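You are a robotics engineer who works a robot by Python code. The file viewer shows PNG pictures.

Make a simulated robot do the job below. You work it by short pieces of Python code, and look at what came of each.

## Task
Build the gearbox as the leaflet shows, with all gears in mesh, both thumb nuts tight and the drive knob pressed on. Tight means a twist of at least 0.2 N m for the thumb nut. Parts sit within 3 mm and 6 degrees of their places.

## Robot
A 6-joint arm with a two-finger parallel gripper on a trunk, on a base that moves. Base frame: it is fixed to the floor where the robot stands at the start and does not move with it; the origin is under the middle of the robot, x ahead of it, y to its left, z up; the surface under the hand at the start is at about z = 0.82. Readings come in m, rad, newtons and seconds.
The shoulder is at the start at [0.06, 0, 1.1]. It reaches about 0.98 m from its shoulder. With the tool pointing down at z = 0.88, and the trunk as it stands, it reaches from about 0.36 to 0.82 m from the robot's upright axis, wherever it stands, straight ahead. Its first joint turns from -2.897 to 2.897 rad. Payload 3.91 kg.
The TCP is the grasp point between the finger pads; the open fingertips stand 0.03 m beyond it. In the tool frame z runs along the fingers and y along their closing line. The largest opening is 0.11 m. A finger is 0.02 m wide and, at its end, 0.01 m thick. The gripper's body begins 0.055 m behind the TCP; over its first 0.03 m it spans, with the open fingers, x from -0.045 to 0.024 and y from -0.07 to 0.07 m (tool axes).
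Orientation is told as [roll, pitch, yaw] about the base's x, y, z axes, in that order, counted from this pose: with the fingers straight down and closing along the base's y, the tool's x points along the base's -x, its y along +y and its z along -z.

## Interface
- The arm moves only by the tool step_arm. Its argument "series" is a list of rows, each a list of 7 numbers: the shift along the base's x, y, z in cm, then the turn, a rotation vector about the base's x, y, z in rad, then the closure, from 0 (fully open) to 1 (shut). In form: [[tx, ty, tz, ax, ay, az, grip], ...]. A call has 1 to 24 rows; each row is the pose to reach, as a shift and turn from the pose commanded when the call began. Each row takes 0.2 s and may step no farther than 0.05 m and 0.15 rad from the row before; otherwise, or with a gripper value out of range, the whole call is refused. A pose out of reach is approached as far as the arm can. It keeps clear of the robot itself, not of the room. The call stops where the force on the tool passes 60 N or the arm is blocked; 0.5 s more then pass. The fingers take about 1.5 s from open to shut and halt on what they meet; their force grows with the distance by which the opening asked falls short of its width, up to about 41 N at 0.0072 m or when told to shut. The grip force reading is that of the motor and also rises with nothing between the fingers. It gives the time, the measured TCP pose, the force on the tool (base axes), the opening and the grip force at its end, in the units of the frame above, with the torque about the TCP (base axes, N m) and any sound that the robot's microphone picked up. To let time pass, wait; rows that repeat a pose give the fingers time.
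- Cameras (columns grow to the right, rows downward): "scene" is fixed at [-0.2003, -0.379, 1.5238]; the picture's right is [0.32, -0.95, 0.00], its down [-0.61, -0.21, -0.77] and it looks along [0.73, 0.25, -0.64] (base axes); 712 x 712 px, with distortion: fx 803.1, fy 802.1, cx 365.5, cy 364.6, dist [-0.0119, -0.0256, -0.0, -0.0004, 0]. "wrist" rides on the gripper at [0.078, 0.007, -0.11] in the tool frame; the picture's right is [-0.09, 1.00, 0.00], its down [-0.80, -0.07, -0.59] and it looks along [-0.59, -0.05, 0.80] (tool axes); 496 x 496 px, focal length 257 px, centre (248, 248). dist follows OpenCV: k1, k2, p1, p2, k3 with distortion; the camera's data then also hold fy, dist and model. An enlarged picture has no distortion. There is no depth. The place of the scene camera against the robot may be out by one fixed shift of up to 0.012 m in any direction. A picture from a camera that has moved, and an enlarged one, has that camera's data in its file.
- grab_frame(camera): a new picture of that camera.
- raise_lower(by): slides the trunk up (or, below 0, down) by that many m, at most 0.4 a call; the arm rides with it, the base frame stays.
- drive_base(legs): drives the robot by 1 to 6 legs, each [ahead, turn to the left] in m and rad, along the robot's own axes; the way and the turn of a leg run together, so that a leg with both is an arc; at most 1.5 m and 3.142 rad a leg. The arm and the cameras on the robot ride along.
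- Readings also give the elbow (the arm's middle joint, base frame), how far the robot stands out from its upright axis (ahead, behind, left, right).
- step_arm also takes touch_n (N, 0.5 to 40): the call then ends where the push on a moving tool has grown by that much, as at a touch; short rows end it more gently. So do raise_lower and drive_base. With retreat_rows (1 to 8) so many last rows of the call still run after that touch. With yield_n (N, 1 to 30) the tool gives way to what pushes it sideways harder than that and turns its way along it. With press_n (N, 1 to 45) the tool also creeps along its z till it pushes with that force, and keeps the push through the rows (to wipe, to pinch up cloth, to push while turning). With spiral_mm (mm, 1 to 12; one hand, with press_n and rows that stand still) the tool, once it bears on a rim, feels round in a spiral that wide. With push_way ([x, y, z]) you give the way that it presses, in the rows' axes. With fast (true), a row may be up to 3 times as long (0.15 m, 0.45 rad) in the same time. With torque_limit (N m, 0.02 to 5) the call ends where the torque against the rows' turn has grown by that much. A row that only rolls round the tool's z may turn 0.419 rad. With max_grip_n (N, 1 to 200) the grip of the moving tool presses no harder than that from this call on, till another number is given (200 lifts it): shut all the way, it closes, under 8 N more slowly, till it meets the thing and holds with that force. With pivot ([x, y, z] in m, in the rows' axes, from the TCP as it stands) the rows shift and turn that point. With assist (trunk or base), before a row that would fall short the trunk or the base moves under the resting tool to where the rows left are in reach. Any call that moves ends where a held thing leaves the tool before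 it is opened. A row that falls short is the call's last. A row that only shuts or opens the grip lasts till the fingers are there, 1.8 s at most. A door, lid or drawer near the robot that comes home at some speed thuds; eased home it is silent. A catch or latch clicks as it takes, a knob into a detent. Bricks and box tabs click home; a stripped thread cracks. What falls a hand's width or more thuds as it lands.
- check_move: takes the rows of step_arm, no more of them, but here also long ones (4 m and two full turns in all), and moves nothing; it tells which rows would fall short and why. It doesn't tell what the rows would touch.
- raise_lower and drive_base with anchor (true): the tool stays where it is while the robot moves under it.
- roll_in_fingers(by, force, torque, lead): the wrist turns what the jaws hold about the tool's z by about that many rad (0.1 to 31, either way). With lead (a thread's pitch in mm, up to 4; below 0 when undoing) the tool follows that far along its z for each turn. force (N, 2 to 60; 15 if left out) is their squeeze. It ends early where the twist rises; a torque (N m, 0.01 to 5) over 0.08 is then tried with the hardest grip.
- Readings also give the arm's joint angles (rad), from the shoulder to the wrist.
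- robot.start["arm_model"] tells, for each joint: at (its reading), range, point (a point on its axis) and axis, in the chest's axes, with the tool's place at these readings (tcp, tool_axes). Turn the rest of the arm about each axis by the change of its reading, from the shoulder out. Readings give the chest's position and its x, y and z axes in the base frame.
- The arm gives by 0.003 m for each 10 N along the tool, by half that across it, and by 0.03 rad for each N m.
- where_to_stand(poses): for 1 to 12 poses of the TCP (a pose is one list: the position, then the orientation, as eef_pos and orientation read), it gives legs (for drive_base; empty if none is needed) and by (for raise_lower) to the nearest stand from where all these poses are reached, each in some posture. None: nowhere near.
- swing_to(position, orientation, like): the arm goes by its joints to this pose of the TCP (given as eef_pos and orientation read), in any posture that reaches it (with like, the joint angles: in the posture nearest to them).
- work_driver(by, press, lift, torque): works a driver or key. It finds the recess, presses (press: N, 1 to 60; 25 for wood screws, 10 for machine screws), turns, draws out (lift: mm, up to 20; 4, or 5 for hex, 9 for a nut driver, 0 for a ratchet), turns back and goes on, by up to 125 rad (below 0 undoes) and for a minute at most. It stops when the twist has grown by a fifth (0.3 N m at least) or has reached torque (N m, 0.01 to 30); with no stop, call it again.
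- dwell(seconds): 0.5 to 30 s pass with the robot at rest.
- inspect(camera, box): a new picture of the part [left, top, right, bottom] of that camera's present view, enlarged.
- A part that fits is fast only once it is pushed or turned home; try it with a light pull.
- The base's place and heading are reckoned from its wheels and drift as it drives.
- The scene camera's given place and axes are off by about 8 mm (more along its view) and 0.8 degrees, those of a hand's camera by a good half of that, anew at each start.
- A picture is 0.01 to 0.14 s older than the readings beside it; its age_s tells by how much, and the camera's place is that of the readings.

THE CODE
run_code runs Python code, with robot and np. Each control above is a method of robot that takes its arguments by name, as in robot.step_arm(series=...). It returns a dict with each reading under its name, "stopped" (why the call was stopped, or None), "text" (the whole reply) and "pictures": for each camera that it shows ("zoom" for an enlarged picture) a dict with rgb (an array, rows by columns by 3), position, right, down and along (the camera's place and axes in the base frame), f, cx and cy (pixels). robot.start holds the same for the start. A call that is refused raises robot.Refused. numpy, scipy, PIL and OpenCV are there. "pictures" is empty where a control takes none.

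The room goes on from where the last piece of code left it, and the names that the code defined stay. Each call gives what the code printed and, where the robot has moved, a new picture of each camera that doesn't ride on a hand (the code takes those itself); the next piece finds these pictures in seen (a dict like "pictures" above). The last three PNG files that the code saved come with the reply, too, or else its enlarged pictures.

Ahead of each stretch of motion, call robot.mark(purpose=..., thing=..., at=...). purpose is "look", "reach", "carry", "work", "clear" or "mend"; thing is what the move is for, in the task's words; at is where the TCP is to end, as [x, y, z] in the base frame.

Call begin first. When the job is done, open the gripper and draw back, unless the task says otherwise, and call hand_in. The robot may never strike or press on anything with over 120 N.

Request:
begin()

```text
The code runs in /workdir/runs/start0.
time_s: 0.0
eef_pos: [0.4256, -0.1045, 1.1636]
orientation: [0.001, 0.0, 0.001]
contact_force: [-0.5, 0.5, 0.1]
moment: [0.02, 0.02, -0.02]
width: 0.1101
gripper_force: 0.1
joint angles: [0.278, -0.014, 0.0, 2.051, 0.0, 1.105, -0.278]
elbow: [0.0884, -0.0076, 1.501]
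trunk travel left (down, up): [-0.525, 0.085]
robot x, y, heading: [0.0009, -0.0006, 0.003]
stands out: [0.476, 0.26, 0.263, 0.263]
chest position: [-0.0004, -0.0005, 1.0999]
chest axes: [[1.0, 0.0, -0.0001], [0.0, 1.0, 0.0], [0.0001, 0.0, 1.0]]
at 0 s; pictures: scene
```

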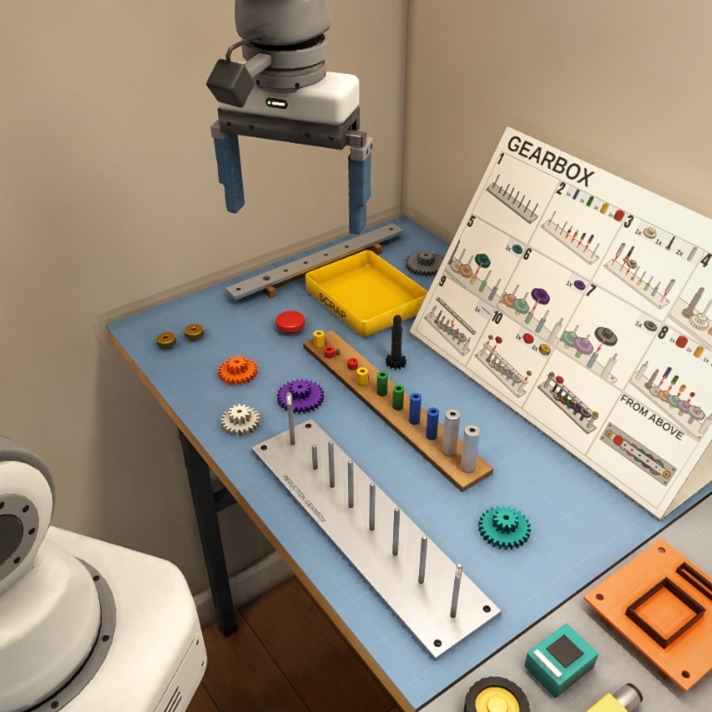

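```python
from PIL import Image
import cv2
print(robot.start.keys())
print(robot.start['arm_model'])
def save(pic,name):
    Image.fromarray(np.asarray(pic['rgb']).astype(np.uint8)).save(name)
r=robot.inspect(camera='scene',box=[410,120,712,520])
print(r['text'])
print({k:v for k,v in r['pictures']['zoom'].items() if k!='rgb'}, r['pictures']['zoom']['rgb'].shape)
save(r['pictures']['zoom'],'leaf.png')
r=robot.grab_frame(camera='wrist')
print({k:v for k,v in r['pictures']['wrist'].items() if k!='rgb'})
save(r['pictures']['wrist'],'w.png')
print({k:v for k,v in robot.start['pictures']['scene'].items() if k!='rgb'})
```

```text
dict_keys(['stopped', 'text', 'time_s', 'eef_pos', 'orientation', 'contact_force', 'moment', 'width', 'gripper_force', 'joint angles', 'elbow', 'trunk travel left (down, up)', 'robot x, y, heading', 'stands out', 'chest position', 'chest axes', 'pictures', 'arm_model'])
{'at': [0.27786, -0.01449, 0.0, 2.05111, 0.0, 1.10497, -0.27786], 'range': [[-2.86234, 2.86234], [-1.46608, 2.05949], [0.0, 0.0], [0.03491, 2.56563], [-2.86234, 2.86234], [-2.00713, 2.00713], [-3.00197, 3.00197]], 'point': [[0.0599, 0.0, -0.1598], [0.0599, 0.0, 0.0002], [0.0583, 0.0005, 0.1201], [0.0907, -0.0088, 0.4007], [0.2088, -0.0425, 0.3813], [0.4249, -0.1041, 0.2683], [0.4249, -0.1041, 0.1983]], 'axis': [[0.0001, 0.0, -1.0], [0.2742, 0.9617, 0.0], [0.0, 0.0, 0.0], [0.2742, 0.9617, 0.0], [0.8592, -0.245, -0.4491], [0.2742, 0.9617, 0.0], [0.0001, 0.0, -1.0]], 'slides': [False, False, False, False, False, False, False], 'tcp': [0.425, -0.1041, 0.0633], 'tool_axes': [[-1.0, 0.0, -0.0001], [0.0, 1.0, 0.0], [0.0001, 0.0, -1.0]]}
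1.77 times; it has an f, cx and cy of its own
{'position': array([-0.2003, -0.379 ,  1.5238]), 'right': array([ 0.3216, -0.9469,  0.    ]), 'down': array([-0.6056, -0.2057, -0.7688]), 'along': array([ 0.7279,  0.2472, -0.6395]), 'f': 1420.3, 'cx': 55.8, 'cy': 435.5, 'age_s': 0.068} (712, 712, 3)
{'position': array([ 0.3463, -0.0979,  1.2732]), 'right': array([ 8.91e-02,  9.96e-01, -8.00e-04]), 'down': array([ 0.8007, -0.0711,  0.5949]), 'along': array([ 0.5925, -0.0535, -0.8038]), 'f': 257.0, 'cx': 248.0, 'cy': 248.0, 'age_s': 0.019}
{'position': array([-0.2003, -0.379 ,  1.5238]), 'right': array([ 0.3216, -0.9469,  0.    ]), 'down': array([-0.6056, -0.2057, -0.7688]), 'along': array([ 0.7279,  0.2472, -0.6395]), 'f': 803.1, 'cx': 365.5, 'cy': 364.6, 'fy': 802.1, 'dist': array([-0.0119, -0.0256, -0.    , -0.0004,  0.    ]), 'model': 'radial', 'age_s': 0.068}
at 0 s; pictures: leaf.png, w.png
```

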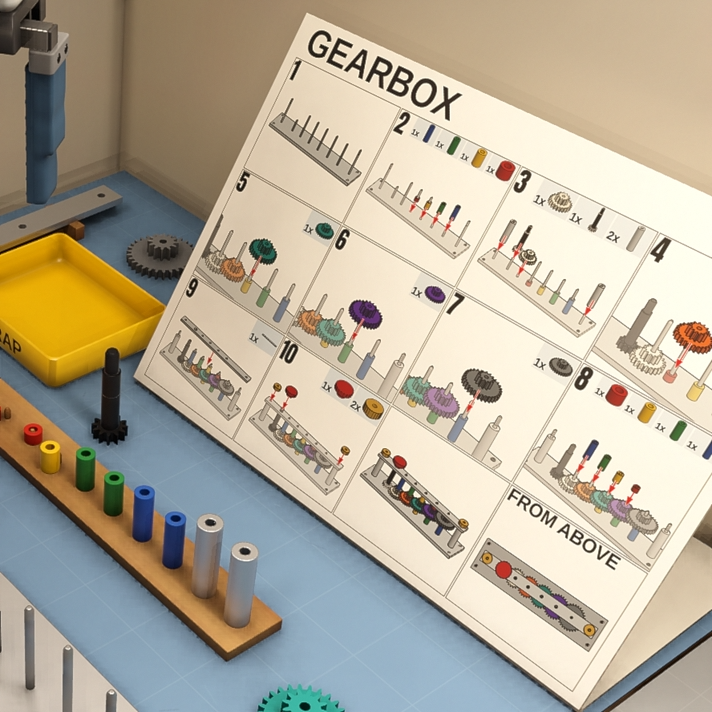

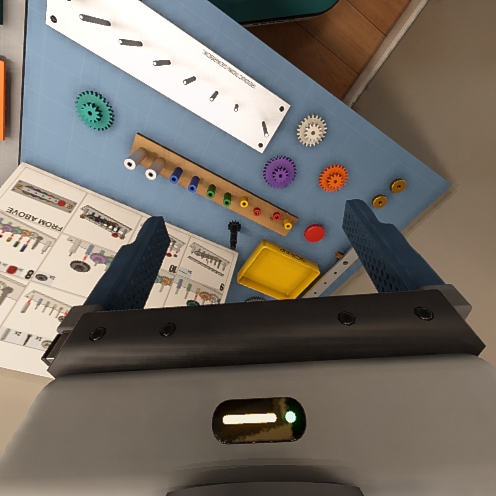

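```python
def zoom(box,name,cam='scene'):
    r=robot.inspect(camera=cam,box=box)
    p=r['pictures']['zoom']; save(p,name); return p
zoom([475,145,595,265],'a.png')
zoom([530,170,650,290],'b.png')
zoom([592,200,712,320],'c.png')
```

```text
at 0 s; pictures: a.png, b.png, c.png
```

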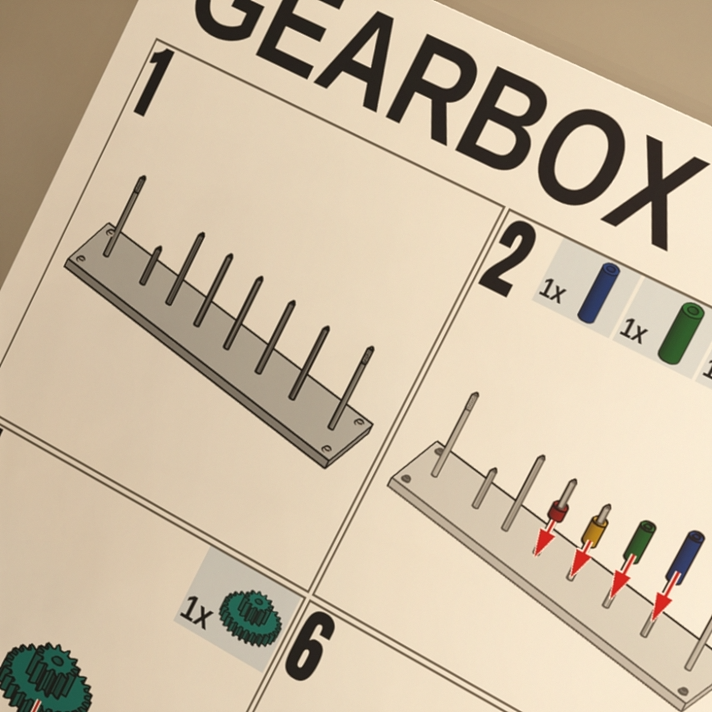

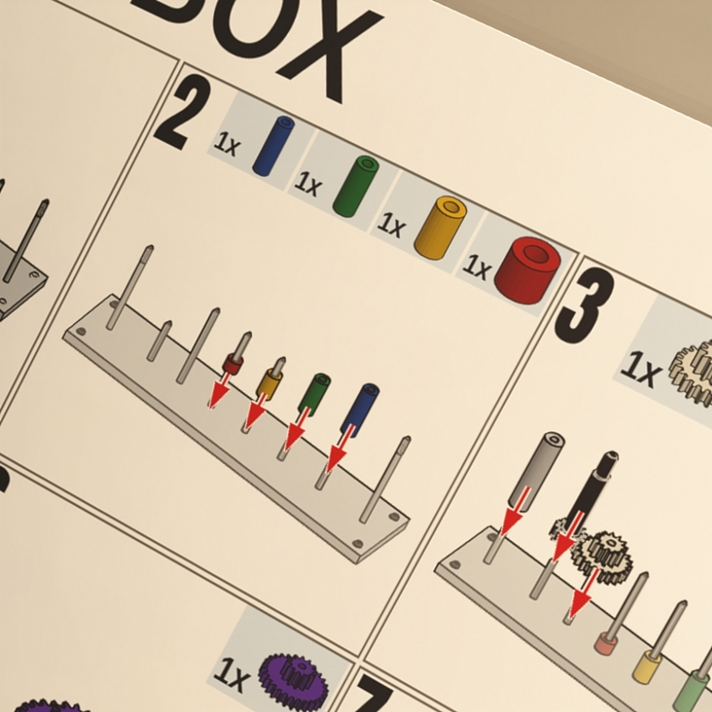

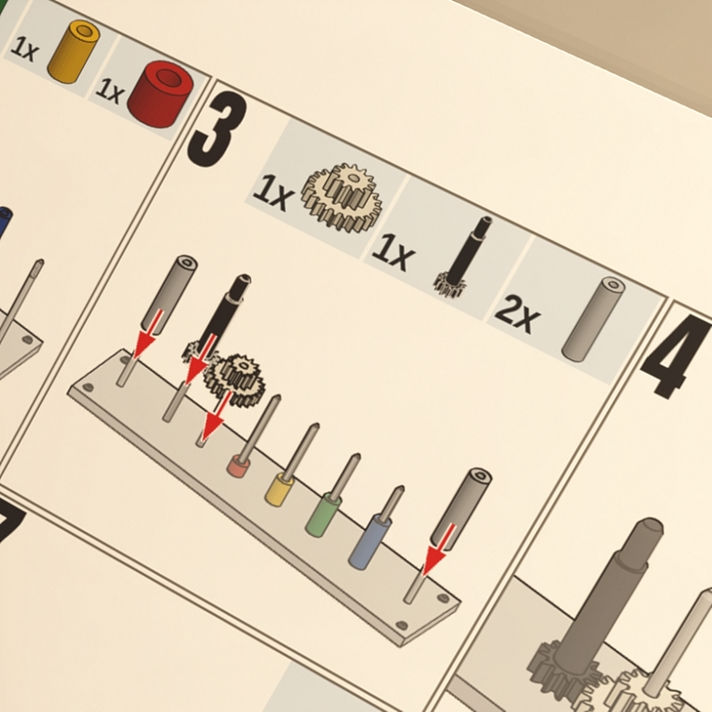

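```python
zoom([435,205,555,325],'a.png')
zoom([520,260,640,380],'b.png')
zoom([592,310,712,430],'c.png')
```

```text
at 0 s; pictures: a.png, b.png, c.png
```

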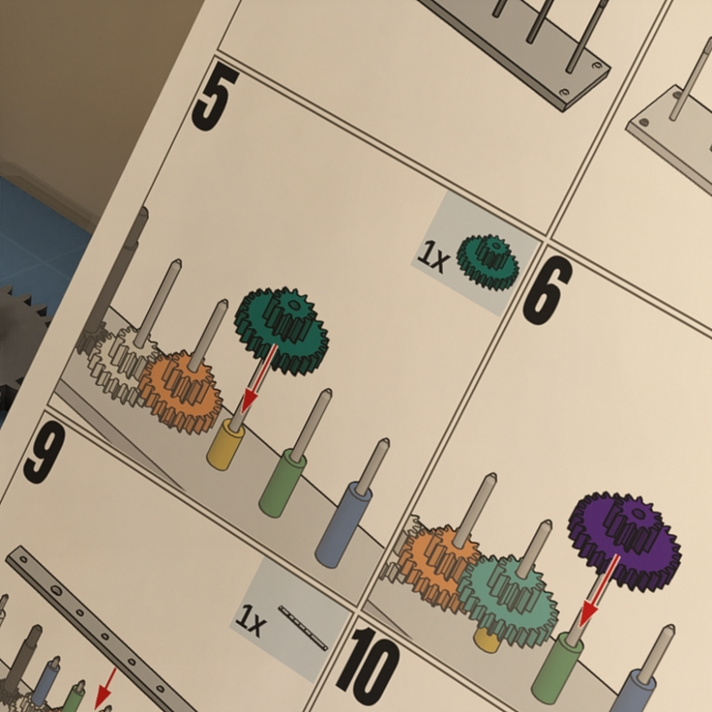

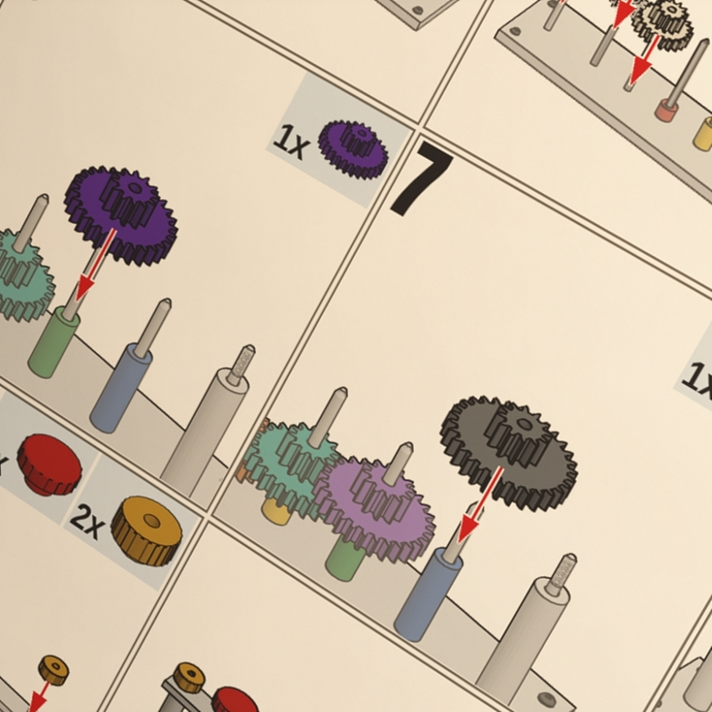

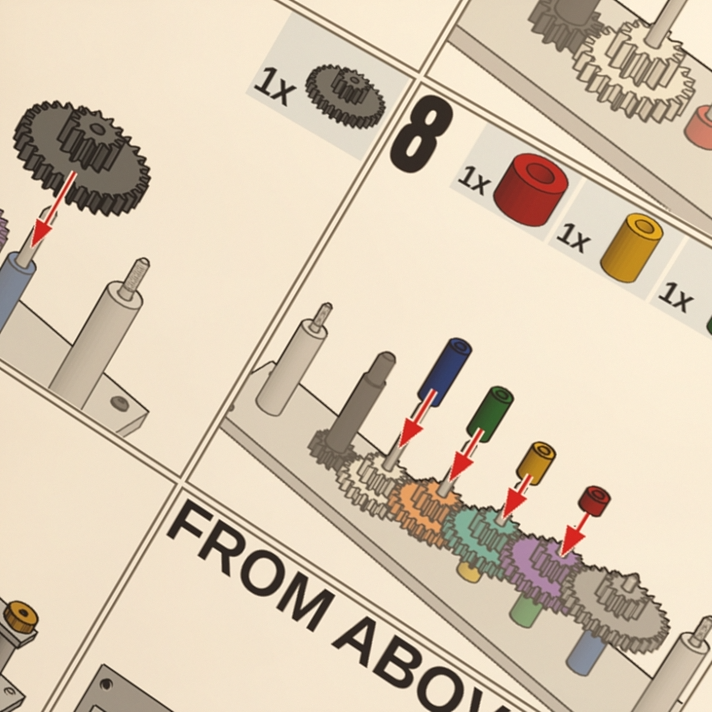

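```python
zoom([410,270,530,390],'a.png')
zoom([500,330,620,450],'b.png')
zoom([580,385,700,505],'c.png')
```

```text
at 0 s; pictures: a.png, b.png, c.png
```

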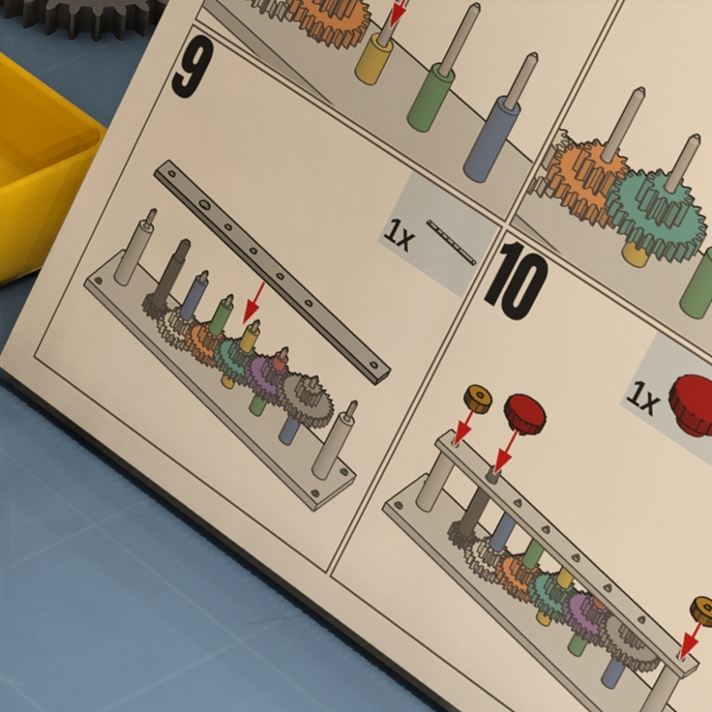

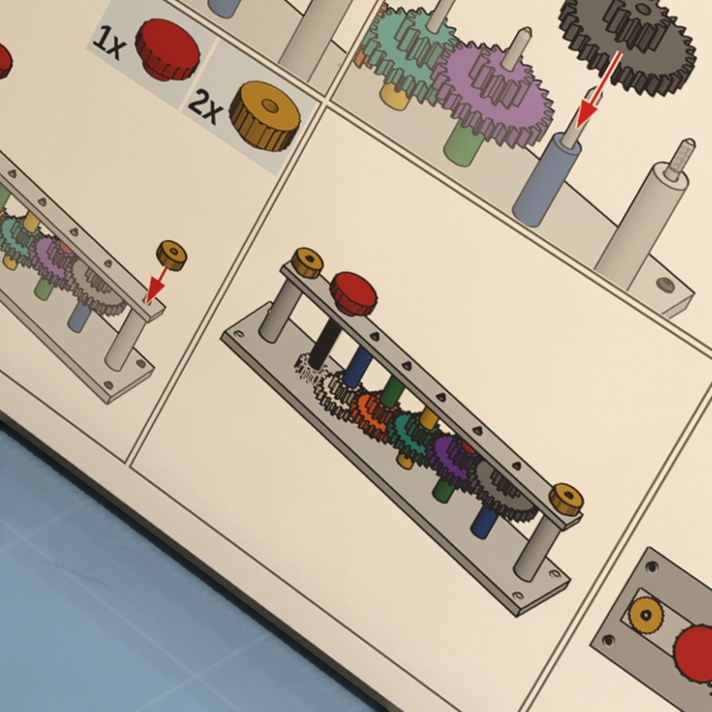

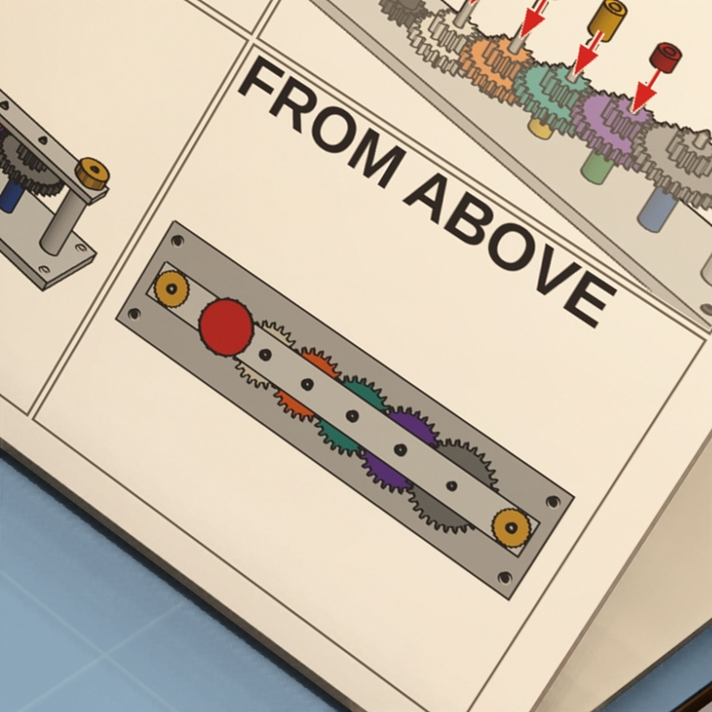

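```python
zoom([140,290,340,490],'a.png')
zoom([290,300,500,510],'b.png')
zoom([215,190,455,430],'c.png')
```

```text
at 0 s; pictures: a.png, b.png, c.png
```

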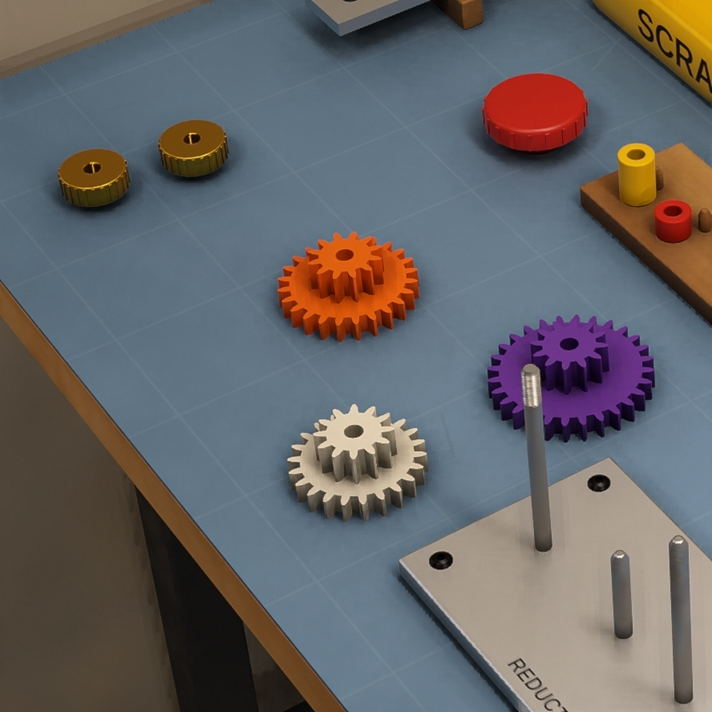

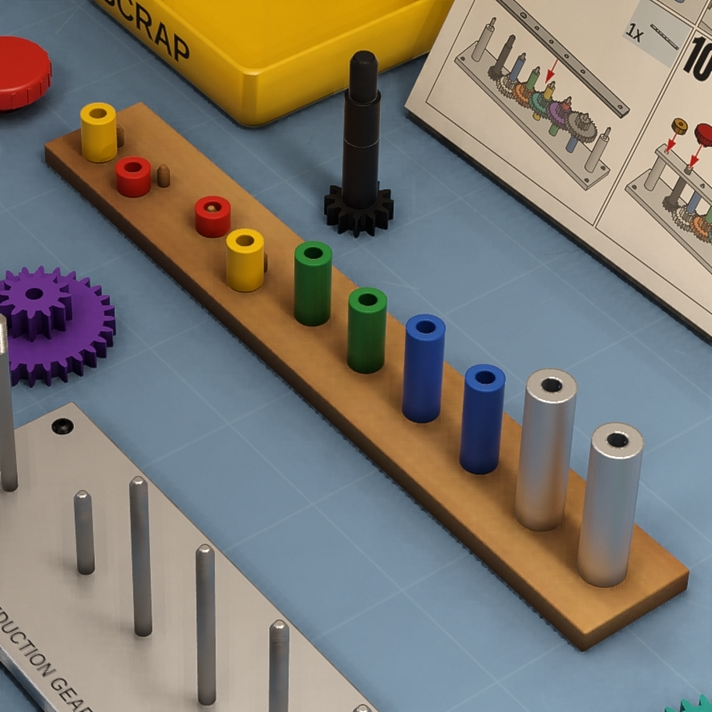

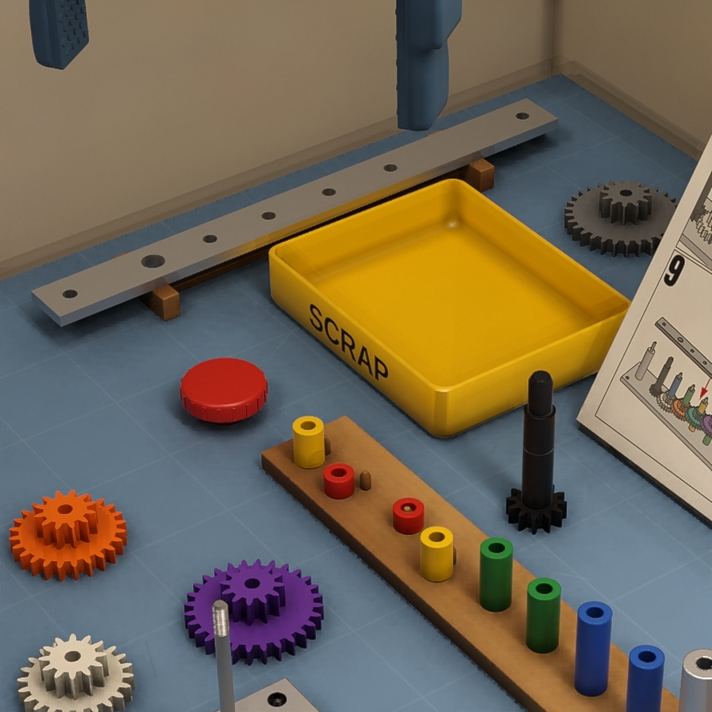

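```python
zoom([240,380,400,540],'a.png')
zoom([370,490,550,670],'b.png')
zoom([290,310,410,430],'c.png')
```

```text
at 0 s; pictures: a.png, b.png, c.png
```

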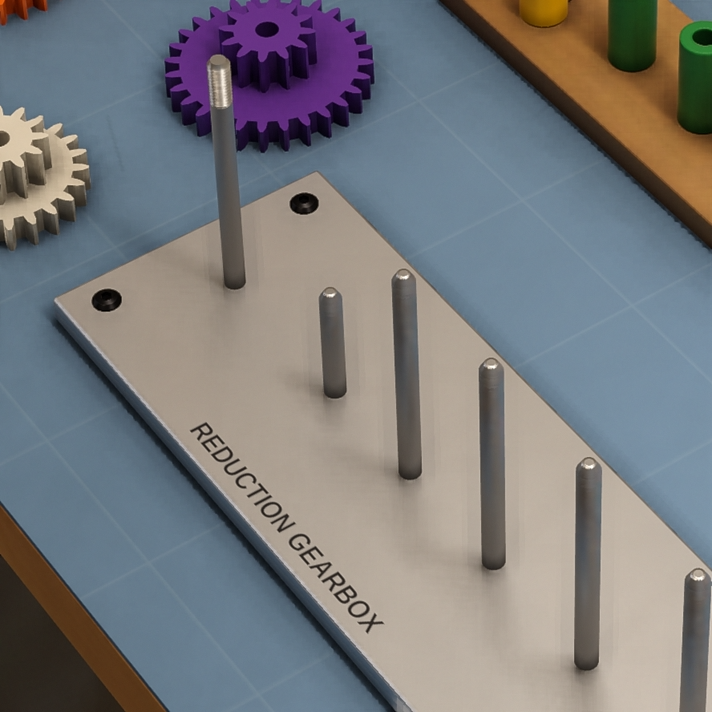

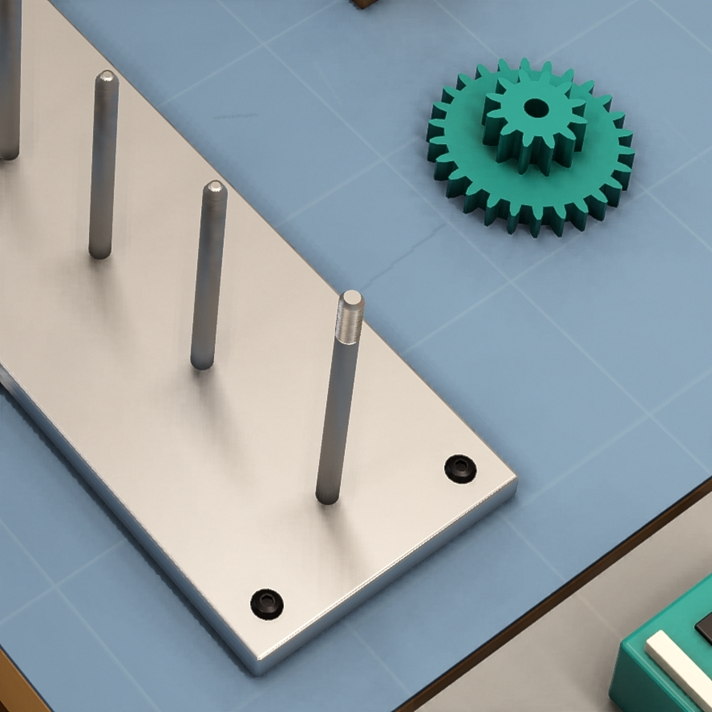

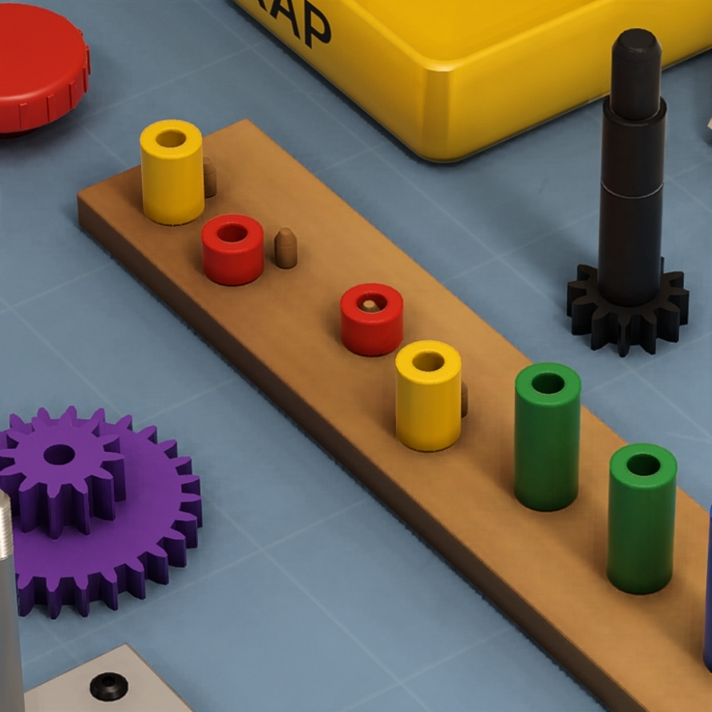

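```python
from scipy.spatial.transform import Rotation as Rot
from scipy.optimize import least_squares
np.set_printoptions(precision=4,suppress=True,linewidth=160)
def ray(p,u,v):
    x=(u-p['cx'])/p['f']; y=(v-p['cy'])/p.get('fy',p['f'])
    if 'dist' in p:
        x,y=cv2.undistortPoints(np.array([[[x,y]]],float),np.eye(3),np.array(p['dist'],float))[0,0]
    d=x*np.array(p['right'])+y*np.array(p['down'])+np.array(p['along'])
    return np.array(p['position']),d/np.linalg.norm(d)
def atz(p,u,v,z):
    o,d=ray(p,u,v); return o+d*(z-o[2])/d[2]
S0=robot.start['pictures']['scene']
W0=robot.grab_frame(camera='wrist')['pictures']['wrist']
pts={'postL':(293,444),'drive':(315,469),'s1':(332,487),'s2':(351,507),'s3':(372,530),'s4':(395,555),'s5':(421,582),'postR':(453,617)}
for k,v in pts.items(): print(k,atz(S0,*v,0.83))
pts={'white':(240,421),'orange':(238,372),'purple':(300,398),'teal':(504,529),'grey':(425,265),'pinion':(396,364),'knob':(290,327),'n1':(166,343),'n2':(194,335),'y1':(319,345),'silver2':(468,468),'barL':(238,300),'barR':(391,236),'tabcorner':(106,325),'tabfar':(403,214),'leafL':(411,333),'leafR':(660,518)}
for k,v in pts.items(): print(k,atz(S0,*v,0.82))
print(robot.start['text'])
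zoom([0,0,300,300],'a.png','wrist')
zoom([200,80,450,330],'b.png','wrist')
zoom([0,150,250,400],'c.png','wrist')
```

```text
postL [ 0.4191 -0.0762  0.83  ]
drive [ 0.3896 -0.1164  0.83  ]
s1 [ 0.3699 -0.145   0.83  ]
s2 [ 0.3491 -0.1754  0.83  ]
s3 [ 0.3261 -0.2077  0.83  ]
s4 [ 0.3025 -0.241   0.83  ]
s5 [ 0.2789 -0.2761  0.83  ]
postR [ 0.2498 -0.3169  0.83  ]
white [0.4441 0.0073 0.82  ]
orange [0.5303 0.0517 0.82  ]
purple [ 0.5087 -0.048   0.82  ]
teal [ 0.3816 -0.3424  0.82  ]
grey [ 0.8696 -0.1169  0.82  ]
pinion [ 0.6155 -0.1461  0.82  ]
knob [0.6465 0.0244 0.82  ]
n1 [0.5553 0.1762 0.82  ]
n2 [0.5846 0.1474 0.82  ]
y1 [ 0.6207 -0.0308  0.82  ]
silver2 [ 0.458 -0.284  0.82 ]
barL [0.6839 0.1256 0.82  ]
barR [ 0.9385 -0.038   0.82  ]
tabcorner [0.5647 0.2806 0.82  ]
tabfar [ 1.0176 -0.0356  0.82  ]
leafL [ 0.6892 -0.146   0.82  ]
leafR [ 0.4526 -0.5048  0.82  ]
time_s: 0.0
eef_pos: [0.4256, -0.1045, 1.1636]
orientation: [0.001, 0.0, 0.001]
contact_force: [-0.5, 0.5, 0.1]
moment: [0.02, 0.02, -0.02]
width: 0.1101
gripper_force: 0.1
joint angles: [0.278, -0.014, 0.0, 2.051, 0.0, 1.105, -0.278]
elbow: [0.0884, -0.0076, 1.501]
trunk travel left (down, up): [-0.525, 0.085]
robot x, y, heading: [0.0009, -0.0006, 0.003]
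stands out: [0.476, 0.26, 0.263, 0.263]
chest position: [-0.0004, -0.0005, 1.0999]
chest axes: [[1.0, 0.0, -0.0001], [0.0, 1.0, 0.0], [0.0001, 0.0, 1.0]]
at 0 s; pictures: a.png, b.png, c.png
```

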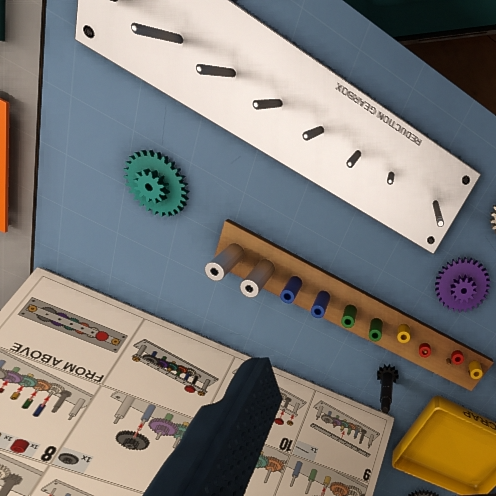

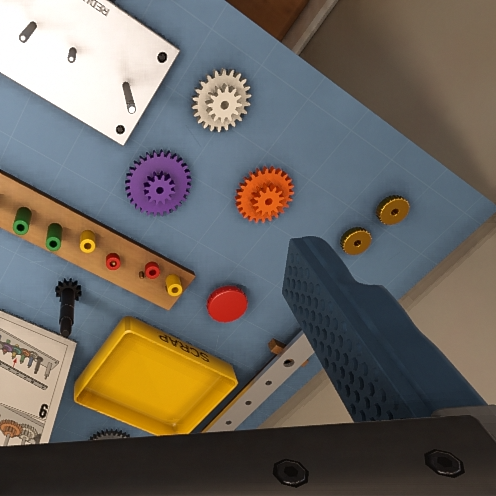

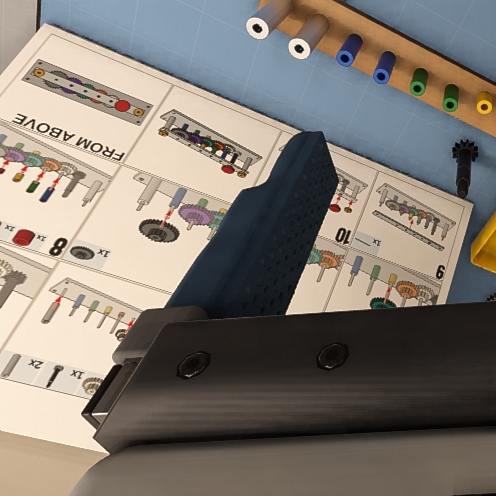

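```python
cur=robot.start
def Rof(o): return Rot.from_euler('xyz',o)
R0=Rot.from_matrix(np.diag([-1.,1,-1]))
def chk(p,rot):
    d=(np.array(p)-np.array(cur['eef_pos']))*100
    rv=(rot*Rof(cur['orientation']).inv()).as_rotvec()
    r=robot.check_move(series=[[*map(float,d),*map(float,rv),0.5]])
    return r['text']
Y=lambda deg: Rot.from_euler('z',deg,degrees=True)
print('grey',chk([0.854,-0.121,0.862],Y(-8)))
for l in (5,10,15): print('grey lean',l,chk([0.854-0.03*np.sin(np.radians(l)),-0.121,0.862],Y(-8)*Rot.from_euler('y',-l,degrees=True)))
print('bar',chk([0.783,0.032,0.862],Y(-35)))
print('s3',chk([0.326,-0.2077,0.862],Y(-125)))
print('s3hi',chk([0.326,-0.2077,0.96],Y(-125)))
print('postR',chk([0.25,-0.317,0.93],Y(-125)))
print('nut',chk([0.55,0.17,0.855],Y(-125)))
print(robot.where_to_stand(poses=[[0.854,-0.121,0.862,0,0,-0.6],[0.326,-0.2077,0.862,0,0,-2.18],[0.25,-0.317,0.93,0,0,-2.18]]))
```

```text
grey would fall short: row 1 (row 1: the arm is stretched; short by 0.035 m and 0.017 rad; no clear posture reaches the last pose from here; it does with the base 0.1 m ahead and 0.0 to the left; it does with the tool turned by [-0.07, -0.524, 0.0] rad about the base axes; with assist the robot looks for a place from which the rows are in reach)
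grey lean 5 would fall short: row 1 (row 1: the arm is stretched; short by 0.011 m and 0.0 rad; no clear posture reaches the last pose from here; it does with the base 0.1 m ahead and 0.0 to the left; it does with the tool turned by [-0.07, -0.524, 0.0] rad about the base axes; with assist the robot looks for a place from which the rows are in reach)
grey lean 10 every row is in reach
grey lean 15 every row is in reach
bar every row is in reach
s3 every row is in reach
s3hi every row is in reach
postR every row is in reach
nut every row is in reach
{'stopped': None, 'text': 'legs: [[0.0, 0.321], [0.2372, 0.0], [0.0, -0.321]]\nby: -0.2', 'legs': [[0.0, 0.321], [0.2372, 0.0], [0.0, -0.321]], 'by': -0.2, 'pictures': {}}
at 0 s; pictures: scene
```

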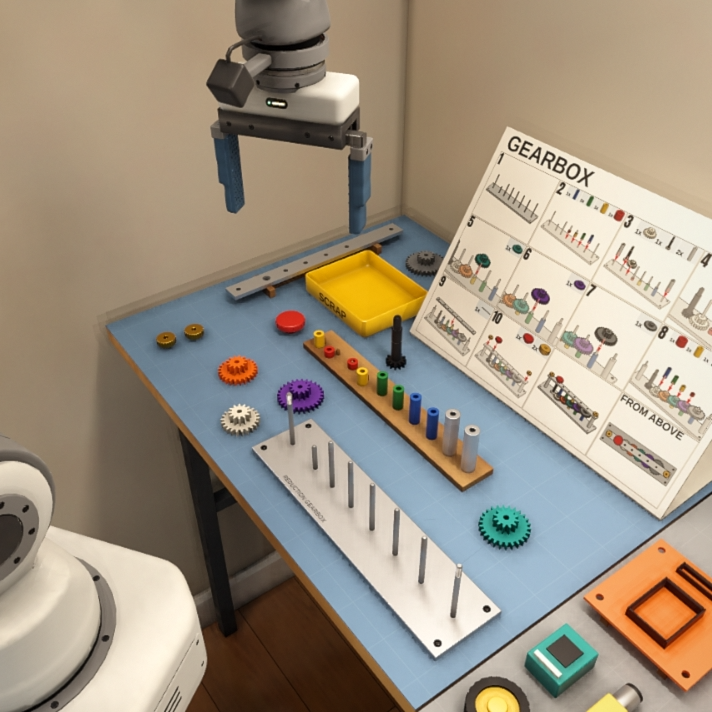

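```python
import time, pickle
t0=time.time()
r=robot.inspect(camera='wrist',box=[200,100,283,183]); print(time.time()-t0, r['text'], {k:v for k,v in r['pictures']['zoom'].items() if k!='rgb'})
save(r['pictures']['zoom'],'a.png')
t0=time.time()
r=robot.inspect(camera='wrist',box=[200,100,283,183]); print(time.time()-t0, r['text'], {k:v for k,v in r['pictures']['zoom'].items() if k!='rgb'})
t0=time.time()
r=robot.inspect(camera='scene',box=[200,70,375,245]); print(time.time()-t0, r['text'], {k:v for k,v in r['pictures']['zoom'].items() if k!='rgb'})
save(r['pictures']['zoom'],'b.png')
print(r.keys())
print(repr(robot.start['eef_pos']),repr(robot.start['orientation']), repr(W0['position'].tolist()), W0['right'].tolist())
```

```text
1.0915627479553223 5.98 times; it has an f, cx and cy of its own {'position': array([ 0.3463, -0.0979,  1.2732]), 'right': array([ 0.0891,  0.996 , -0.0008]), 'down': array([ 0.8007, -0.0711,  0.5949]), 'along': array([ 0.5925, -0.0535, -0.8038]), 'f': 1535.7, 'cx': 286.8, 'cy': 884.4, 'age_s': 0.019}
0.6433060169219971 5.98 times; it has an f, cx and cy of its own {'position': array([ 0.3463, -0.0979,  1.2732]), 'right': array([ 0.0891,  0.996 , -0.0008]), 'down': array([ 0.8007, -0.0711,  0.5949]), 'along': array([ 0.5925, -0.0535, -0.8038]), 'f': 1535.7, 'cx': 286.8, 'cy': 884.4, 'age_s': 0.019}
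1.5963280200958252 4.04 times; it has an f, cx and cy of its own {'position': array([-0.2003, -0.379 ,  1.5238]), 'right': array([ 0.3216, -0.9469,  0.    ]), 'down': array([-0.6056, -0.2057, -0.7688]), 'along': array([ 0.7279,  0.2472, -0.6395]), 'f': 3247.8, 'cx': 672.1, 'cy': 1196.1, 'age_s': 0.068}
dict_keys(['stopped', 'text', '4.04 times; it has an f, cx and cy of its own', 'pictures'])
[0.4256, -0.1045, 1.1636] [0.001, 0.0, 0.001] [0.3463, -0.0979, 1.2732] [0.0891, 0.996, -0.0008]
at 0 s; pictures: a.png, b.png
```

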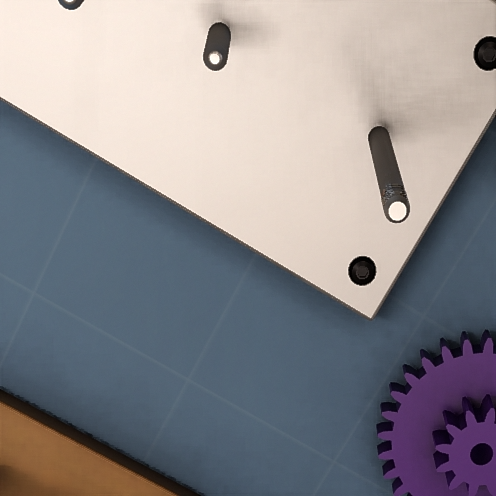

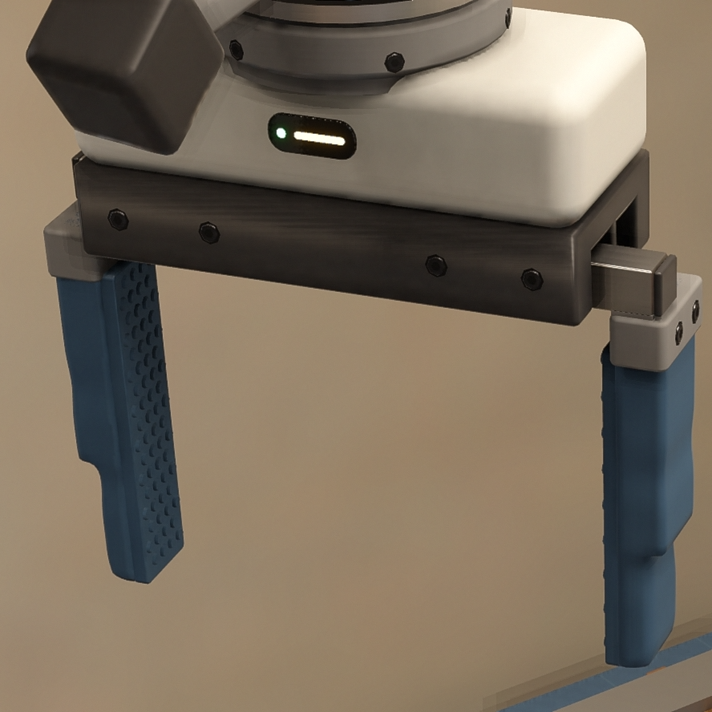

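```python
def unz(box,size,pts):
    s=size/(box[2]-box[0]); return {k:(box[0]+v[0]/s,box[1]+v[1]/s) for k,v in pts.items()}
sp={}
sp.update(unz([140,290,340,490],712,dict(n1=(92,168),n2=(192,138),knob=(535,100),orange=(345,255),purple=(569,344),white=(354,431))))
sp.update(unz([290,300,500,510],712,dict(y1=(98,113),r1=(133,167),r2=(212,207),y2=(245,240),g1=(313,253),g2=(367,299),b1=(425,327),b2=(484,377),t1=(551,385),t2=(617,440),pinion=(363,57))))
sp.update(unz([215,190,455,430],712,dict(hL=(69,293),hD=(153,261),h1=(210,238),h2=(268,215),h3=(329,192),h4=(390,168),hR=(522,116),grey=(625,193))))
sp.update(unz([240,380,400,540],712,dict(pL=(218,62),pD=(330,292),s1=(403,274),s2=(490,364),s3=(589,463),s4=(697,575),kLn=(106,298),kLf=(303,201))))
sp.update(unz([370,490,550,670],712,dict(s5=(215,186),pR=(351,297),kRn=(267,602),kRf=(460,466),teal=(536,107))))
wp={}
wp.update(unz([0,0,300,300],496,dict(s5=(135,29),s4=(200,69),s3=(257,104),s2=(307,136),s1=(350,163),pD=(390,180),pL=(440,223),kRf=(89,31),kLn=(465,180),kLf=(430,240),teal=(148,186),purple=(463,291),t2=(214,270),t1=(249,288),b2=(287,297),b1=(317,311),g2=(348,321),g1=(375,335),y2=(404,337),r2=(425,351),r1=(457,359),y1=(476,372),pinion=(385,409))))
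wp.update(unz([200,80,450,330],496,dict(white=(224,104),orange=(268,201),n2=(356,243),n1=(394,212),knob=(228,305),hD=(289,363),h1=(268,383),h2=(248,402))))
def tri(rays):
    A=np.zeros((3,3));b=np.zeros(3)
    for o,d in rays:
        M=np.eye(3)-np.outer(d,d);A+=M;b+=M@o
    P=np.linalg.solve(A,b)
    return P,[np.linalg.norm(np.cross(P-o,d)) for o,d in rays]
for k in sp:
    if k in wp:
        P,e=tri([ray(S0,*sp[k]),ray(W0,*wp[k])]); print(k,P,np.round(np.array(e)*1000,1))
```

```text
n1 [0.5599 0.1691 0.8261] [7.8 7.8]
n2 [0.5857 0.1376 0.8312] [7.7 7.7]
knob [0.6324 0.0115 0.8503] [4.2 4.2]
orange [0.5317 0.0448 0.8391] [6.2 6.2]
purple [ 0.5128 -0.0528  0.8394] [5.4 5.4]
white [0.4478 0.0014 0.8359] [6. 6.]
y1 [ 0.6024 -0.0431  0.8587] [3.6 3.6]
r1 [ 0.5909 -0.0627  0.845 ] [4.3 4.3]
r2 [ 0.5788 -0.0994  0.8433] [3.4 3.4]
y2 [ 0.5553 -0.1211  0.851 ] [3.3 3.3]
g1 [ 0.5454 -0.1513  0.8608] [3.1 3.1]
g2 [ 0.5276 -0.1776  0.8599] [2.8 2.8]
b1 [ 0.5097 -0.2047  0.8694] [3. 3.]
b2 [ 0.4931 -0.2314  0.8678] [3.2 3.2]
t1 [ 0.4745 -0.2581  0.888 ] [2.4 2.4]
t2 [ 0.4559 -0.2851  0.8873] [2. 2.]
pinion [ 0.6129 -0.1479  0.904 ] [1.9 1.9]
hD [0.7096 0.0812 0.8543] [5.3 5.3]
h1 [0.7303 0.059  0.8607] [4.9 4.9]
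h2 [0.7522 0.0371 0.8658] [3.8 3.8]
pL [ 0.429  -0.077   0.9043] [5. 5.]
pD [ 0.4008 -0.1168  0.8596] [4.4 4.4]
s1 [ 0.3819 -0.1448  0.8936] [4.1 4.1]
s2 [ 0.3617 -0.1746  0.8918] [3.9 3.9]
s3 [ 0.3394 -0.2067  0.8914] [3.5 3.5]
s4 [ 0.3162 -0.2406  0.8904] [3.7 3.7]
kLn [ 0.4116 -0.0471  0.8234] [6. 6.]
kLf [ 0.4618 -0.0841  0.8266] [5.3 5.3]
s5 [ 0.2919 -0.2765  0.8898] [3.6 3.6]
kRf [ 0.2803 -0.3475  0.8193] [3.2 3.2]
teal [ 0.39   -0.3433  0.8335] [2.9 2.9]
at 0 s; pictures: none, as the robot has not moved
```

```python
from scipy import ndimage as ndi
Rc_tool=None
class View:
    def __init__(s,cam,pic,rd=None):
        s.cam=cam; s.pic=pic; s.rd=rd
        s.o=np.array(pic['position'],float)
        M=np.array([pic['right'],pic['down'],pic['along']],float).T
        U,_,Vt=np.linalg.svd(M); s.R=U@Vt
        s.o0=s.o.copy(); s.R0=s.R.copy()
        s.N=pic['rgb'].shape[0]; s.obs={}; s.tiles={}
    def xy(s,P):
        q=(np.asarray(P)-s.o)@s.R; return q[...,:2]/q[...,2:3]
    def px(s,P):
        xy=s.xy(P); return xy*s.pic['f']+[s.pic['cx'],s.pic['cy']]
    def ray(s,xy):
        d=s.R@np.array([xy[0],xy[1],1.]); return s.o,d/np.linalg.norm(d)
    def atz(s,xy,z):
        o,d=s.ray(xy); return o+d*(z-o[2])/d[2]
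    def shot(s,P,span=None,key=None):
        u,v=s.px(P); w=s.N/6
        if span: w=max(w,span/np.dot(P-s.o,s.R[:,2])*s.pic['f'])
        w=int(np.ceil(min(w,s.N)))
        l=int(np.clip(round(u-w/2),0,s.N-w)); t=int(np.clip(round(v-w/2),0,s.N-w))
        p=robot.inspect(camera=s.cam,box=[l,t,l+w,t+w])['pictures']['zoom']
        if key: s.tiles[key]=p
        return p
    def samp(s,tile,Pts):
        xy=s.xy(Pts); u=xy[...,0]*tile['f']+tile['cx']-0.5; v=xy[...,1]*tile.get('fy',tile['f'])+tile['cy']-0.5
        return cv2.remap(np.asarray(tile['rgb']).astype(np.float32),u.astype(np.float32),v.astype(np.float32),cv2.INTER_CUBIC)
    def ortho(s,tile,P,half,res=0.00005):
        n=int(round(half/res)); g=np.arange(-n,n+1)*res
        X,Yy=np.meshgrid(g,-g)
        return s.samp(tile,np.stack([P[0]+X,P[1]+Yy,np.full_like(X,P[2])],-1))
def fitcirc(view,tile,P,rr,search=0.002,dbg=None,arc=None,half=None):
    """circle(s) in the level plane through P. rr: list of (rmin,rmax)."""
    res=0.00005; rmax=max(r[1] for r in rr); half=half or rmax+search+0.001
    im=view.ortho(tile,P,half,res); n=im.shape[0]//2
    L=np.sqrt(np.clip(im,0,255)+4)
    gx=np.stack([ndi.gaussian_filter(L[...,c],2.0,order=(0,1)) for c in range(3)],-1)
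    gy=np.stack([ndi.gaussian_filter(L[...,c],2.0,order=(1,0)) for c in range(3)],-1)
    th=np.linspace(0,2*np.pi,72,endpoint=False)
    if arc is not None: th=np.linspace(arc[0],arc[1],60)
    cs,sn=np.cos(th),-np.sin(th)
    def prof(cx,cy,rs):
        u=(cx+rs[:,None]*cs).astype(np.float32); v=(cy+rs[:,None]*sn).astype(np.float32)
        a=cv2.remap(gx,u,v,cv2.INTER_LINEAR); b=cv2.remap(gy,u,v,cv2.INTER_LINEAR)
        rad=np.linalg.norm(a*cs[None,:,None]+b*sn[None,:,None],axis=-1); tan=np.linalg.norm(-a*sn[None,:,None]+b*cs[None,:,None],axis=-1)
        return np.clip(rad-tan,0,None)
    best=(-1,); S=int(search/res)
    RS=[np.arange(a/res,b/res+.1,1.5) for a,b in rr]
    def score(cx,cy):
        sc=0;rs=[]
        for R_ in RS:
            m=np.sqrt(prof(cx,cy,R_)).mean(1); i=m.argmax(); sc+=m[i]; rs.append(R_[i])
        return sc,cx,cy,rs
    for dx in range(-S,S+1,3):
        for dy in range(-S,S+1,3):
            q=score(n+dx,n+dy)
            if q[0]>best[0]: best=q
    _,cx,cy,rs=best; rs=list(rs)
    for it in range(3):
        E=[]
        for j,r in enumerate(rs):
            R_=r+np.arange(-4,4.01,0.5); pr=prof(cx,cy,R_); w=pr**3
            re=(w*R_[:,None]).sum(0)/(w.sum(0)+1e-12); st=pr.max(0); wt=np.clip(st/np.median(st+1e-9),0,1)
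            E.append((cx+re*cs,cy+re*sn,wt))
        f=lambda x: np.concatenate([(np.hypot(e[0]-x[0],e[1]-x[1])-x[2+j])*e[2] for j,e in enumerate(E)])
        s_=least_squares(f,[cx,cy,*rs],loss='soft_l1',f_scale=0.7); cx,cy=s_.x[:2]; rs=list(s_.x[2:])
    C=np.array([P[0]+(cx-n)*res,P[1]-(cy-n)*res,P[2]])
    if dbg is not None:
        d=np.clip(255*(np.clip(im,0,255)/255)**0.7,0,255).astype(np.uint8).copy()
        for r in rs:
            for a,b in zip(cs[::3],sn[::3]): cv2.circle(d,(int(round(cx+r*a)),int(round(cy+r*b))),1,(255,0,255),-1)
        cv2.drawMarker(d,(int(round(cx)),int(round(cy))),(0,255,0),cv2.MARKER_CROSS,12,1)
        dbg.append(d)
    return C,[r*res for r in rs],best[0]/len(rr),float(np.sqrt(np.mean(s_.fun**2)))*res
def sheet(ims,name,labels=None,cols=6,sz=200):
    rows=(len(ims)+cols-1)//cols; out=np.zeros((rows*sz,min(cols,len(ims))*sz,3),np.uint8)
    for i,im in enumerate(ims):
        t=cv2.resize(np.clip(im,0,255).astype(np.uint8),(sz,sz),interpolation=cv2.INTER_AREA)
        if labels: cv2.putText(t,labels[i],(3,14),cv2.FONT_HERSHEY_SIMPLEX,0.5,(0,255,255),1)
        out[i//cols*sz:(i//cols+1)*sz,i%cols*sz:(i%cols+1)*sz]=t
    Image.fromarray(out).save(name)
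VS=View('scene',S0,robot.start); VW0=View('wrist',W0,robot.start)
zg=dict(n1=.832,n2=.832,knob=.84,orange=.84,purple=.84,white=.84,teal=.84,grey=.84,y1=.85,y2=.85,r1=.84,r2=.84,g1=.86,g2=.86,b1=.87,b2=.87,t1=.89,t2=.89,pinion=.905,pL=.91,pR=.91,pD=.86,kLn=.83,kLf=.83,kRn=.83,kRf=.83)
for k in ['s1','s2','s3','s4','s5']: zg[k]=.90
for k in ['hL','hD','h1','h2','h3','h4','hR']: zg[k]=.84
init={}
for V,pp,nm in((VS,sp,'a.png'),(VW0,wp,'b.png')):
    ims=[];lab=[]
    for k,(u,v) in pp.items():
        P=V.atz(((u-V.pic['cx'])/V.pic['f'],(v-V.pic['cy'])/V.pic['f']),zg[k]); init[V.cam,k]=P
        t=V.shot(P,key=k); ims.append(V.ortho(t,P,0.011)); lab.append(k)
    sheet(ims,nm,lab,cols=7,sz=170)
```

```text
at 0 s; pictures: a.png, b.png
```

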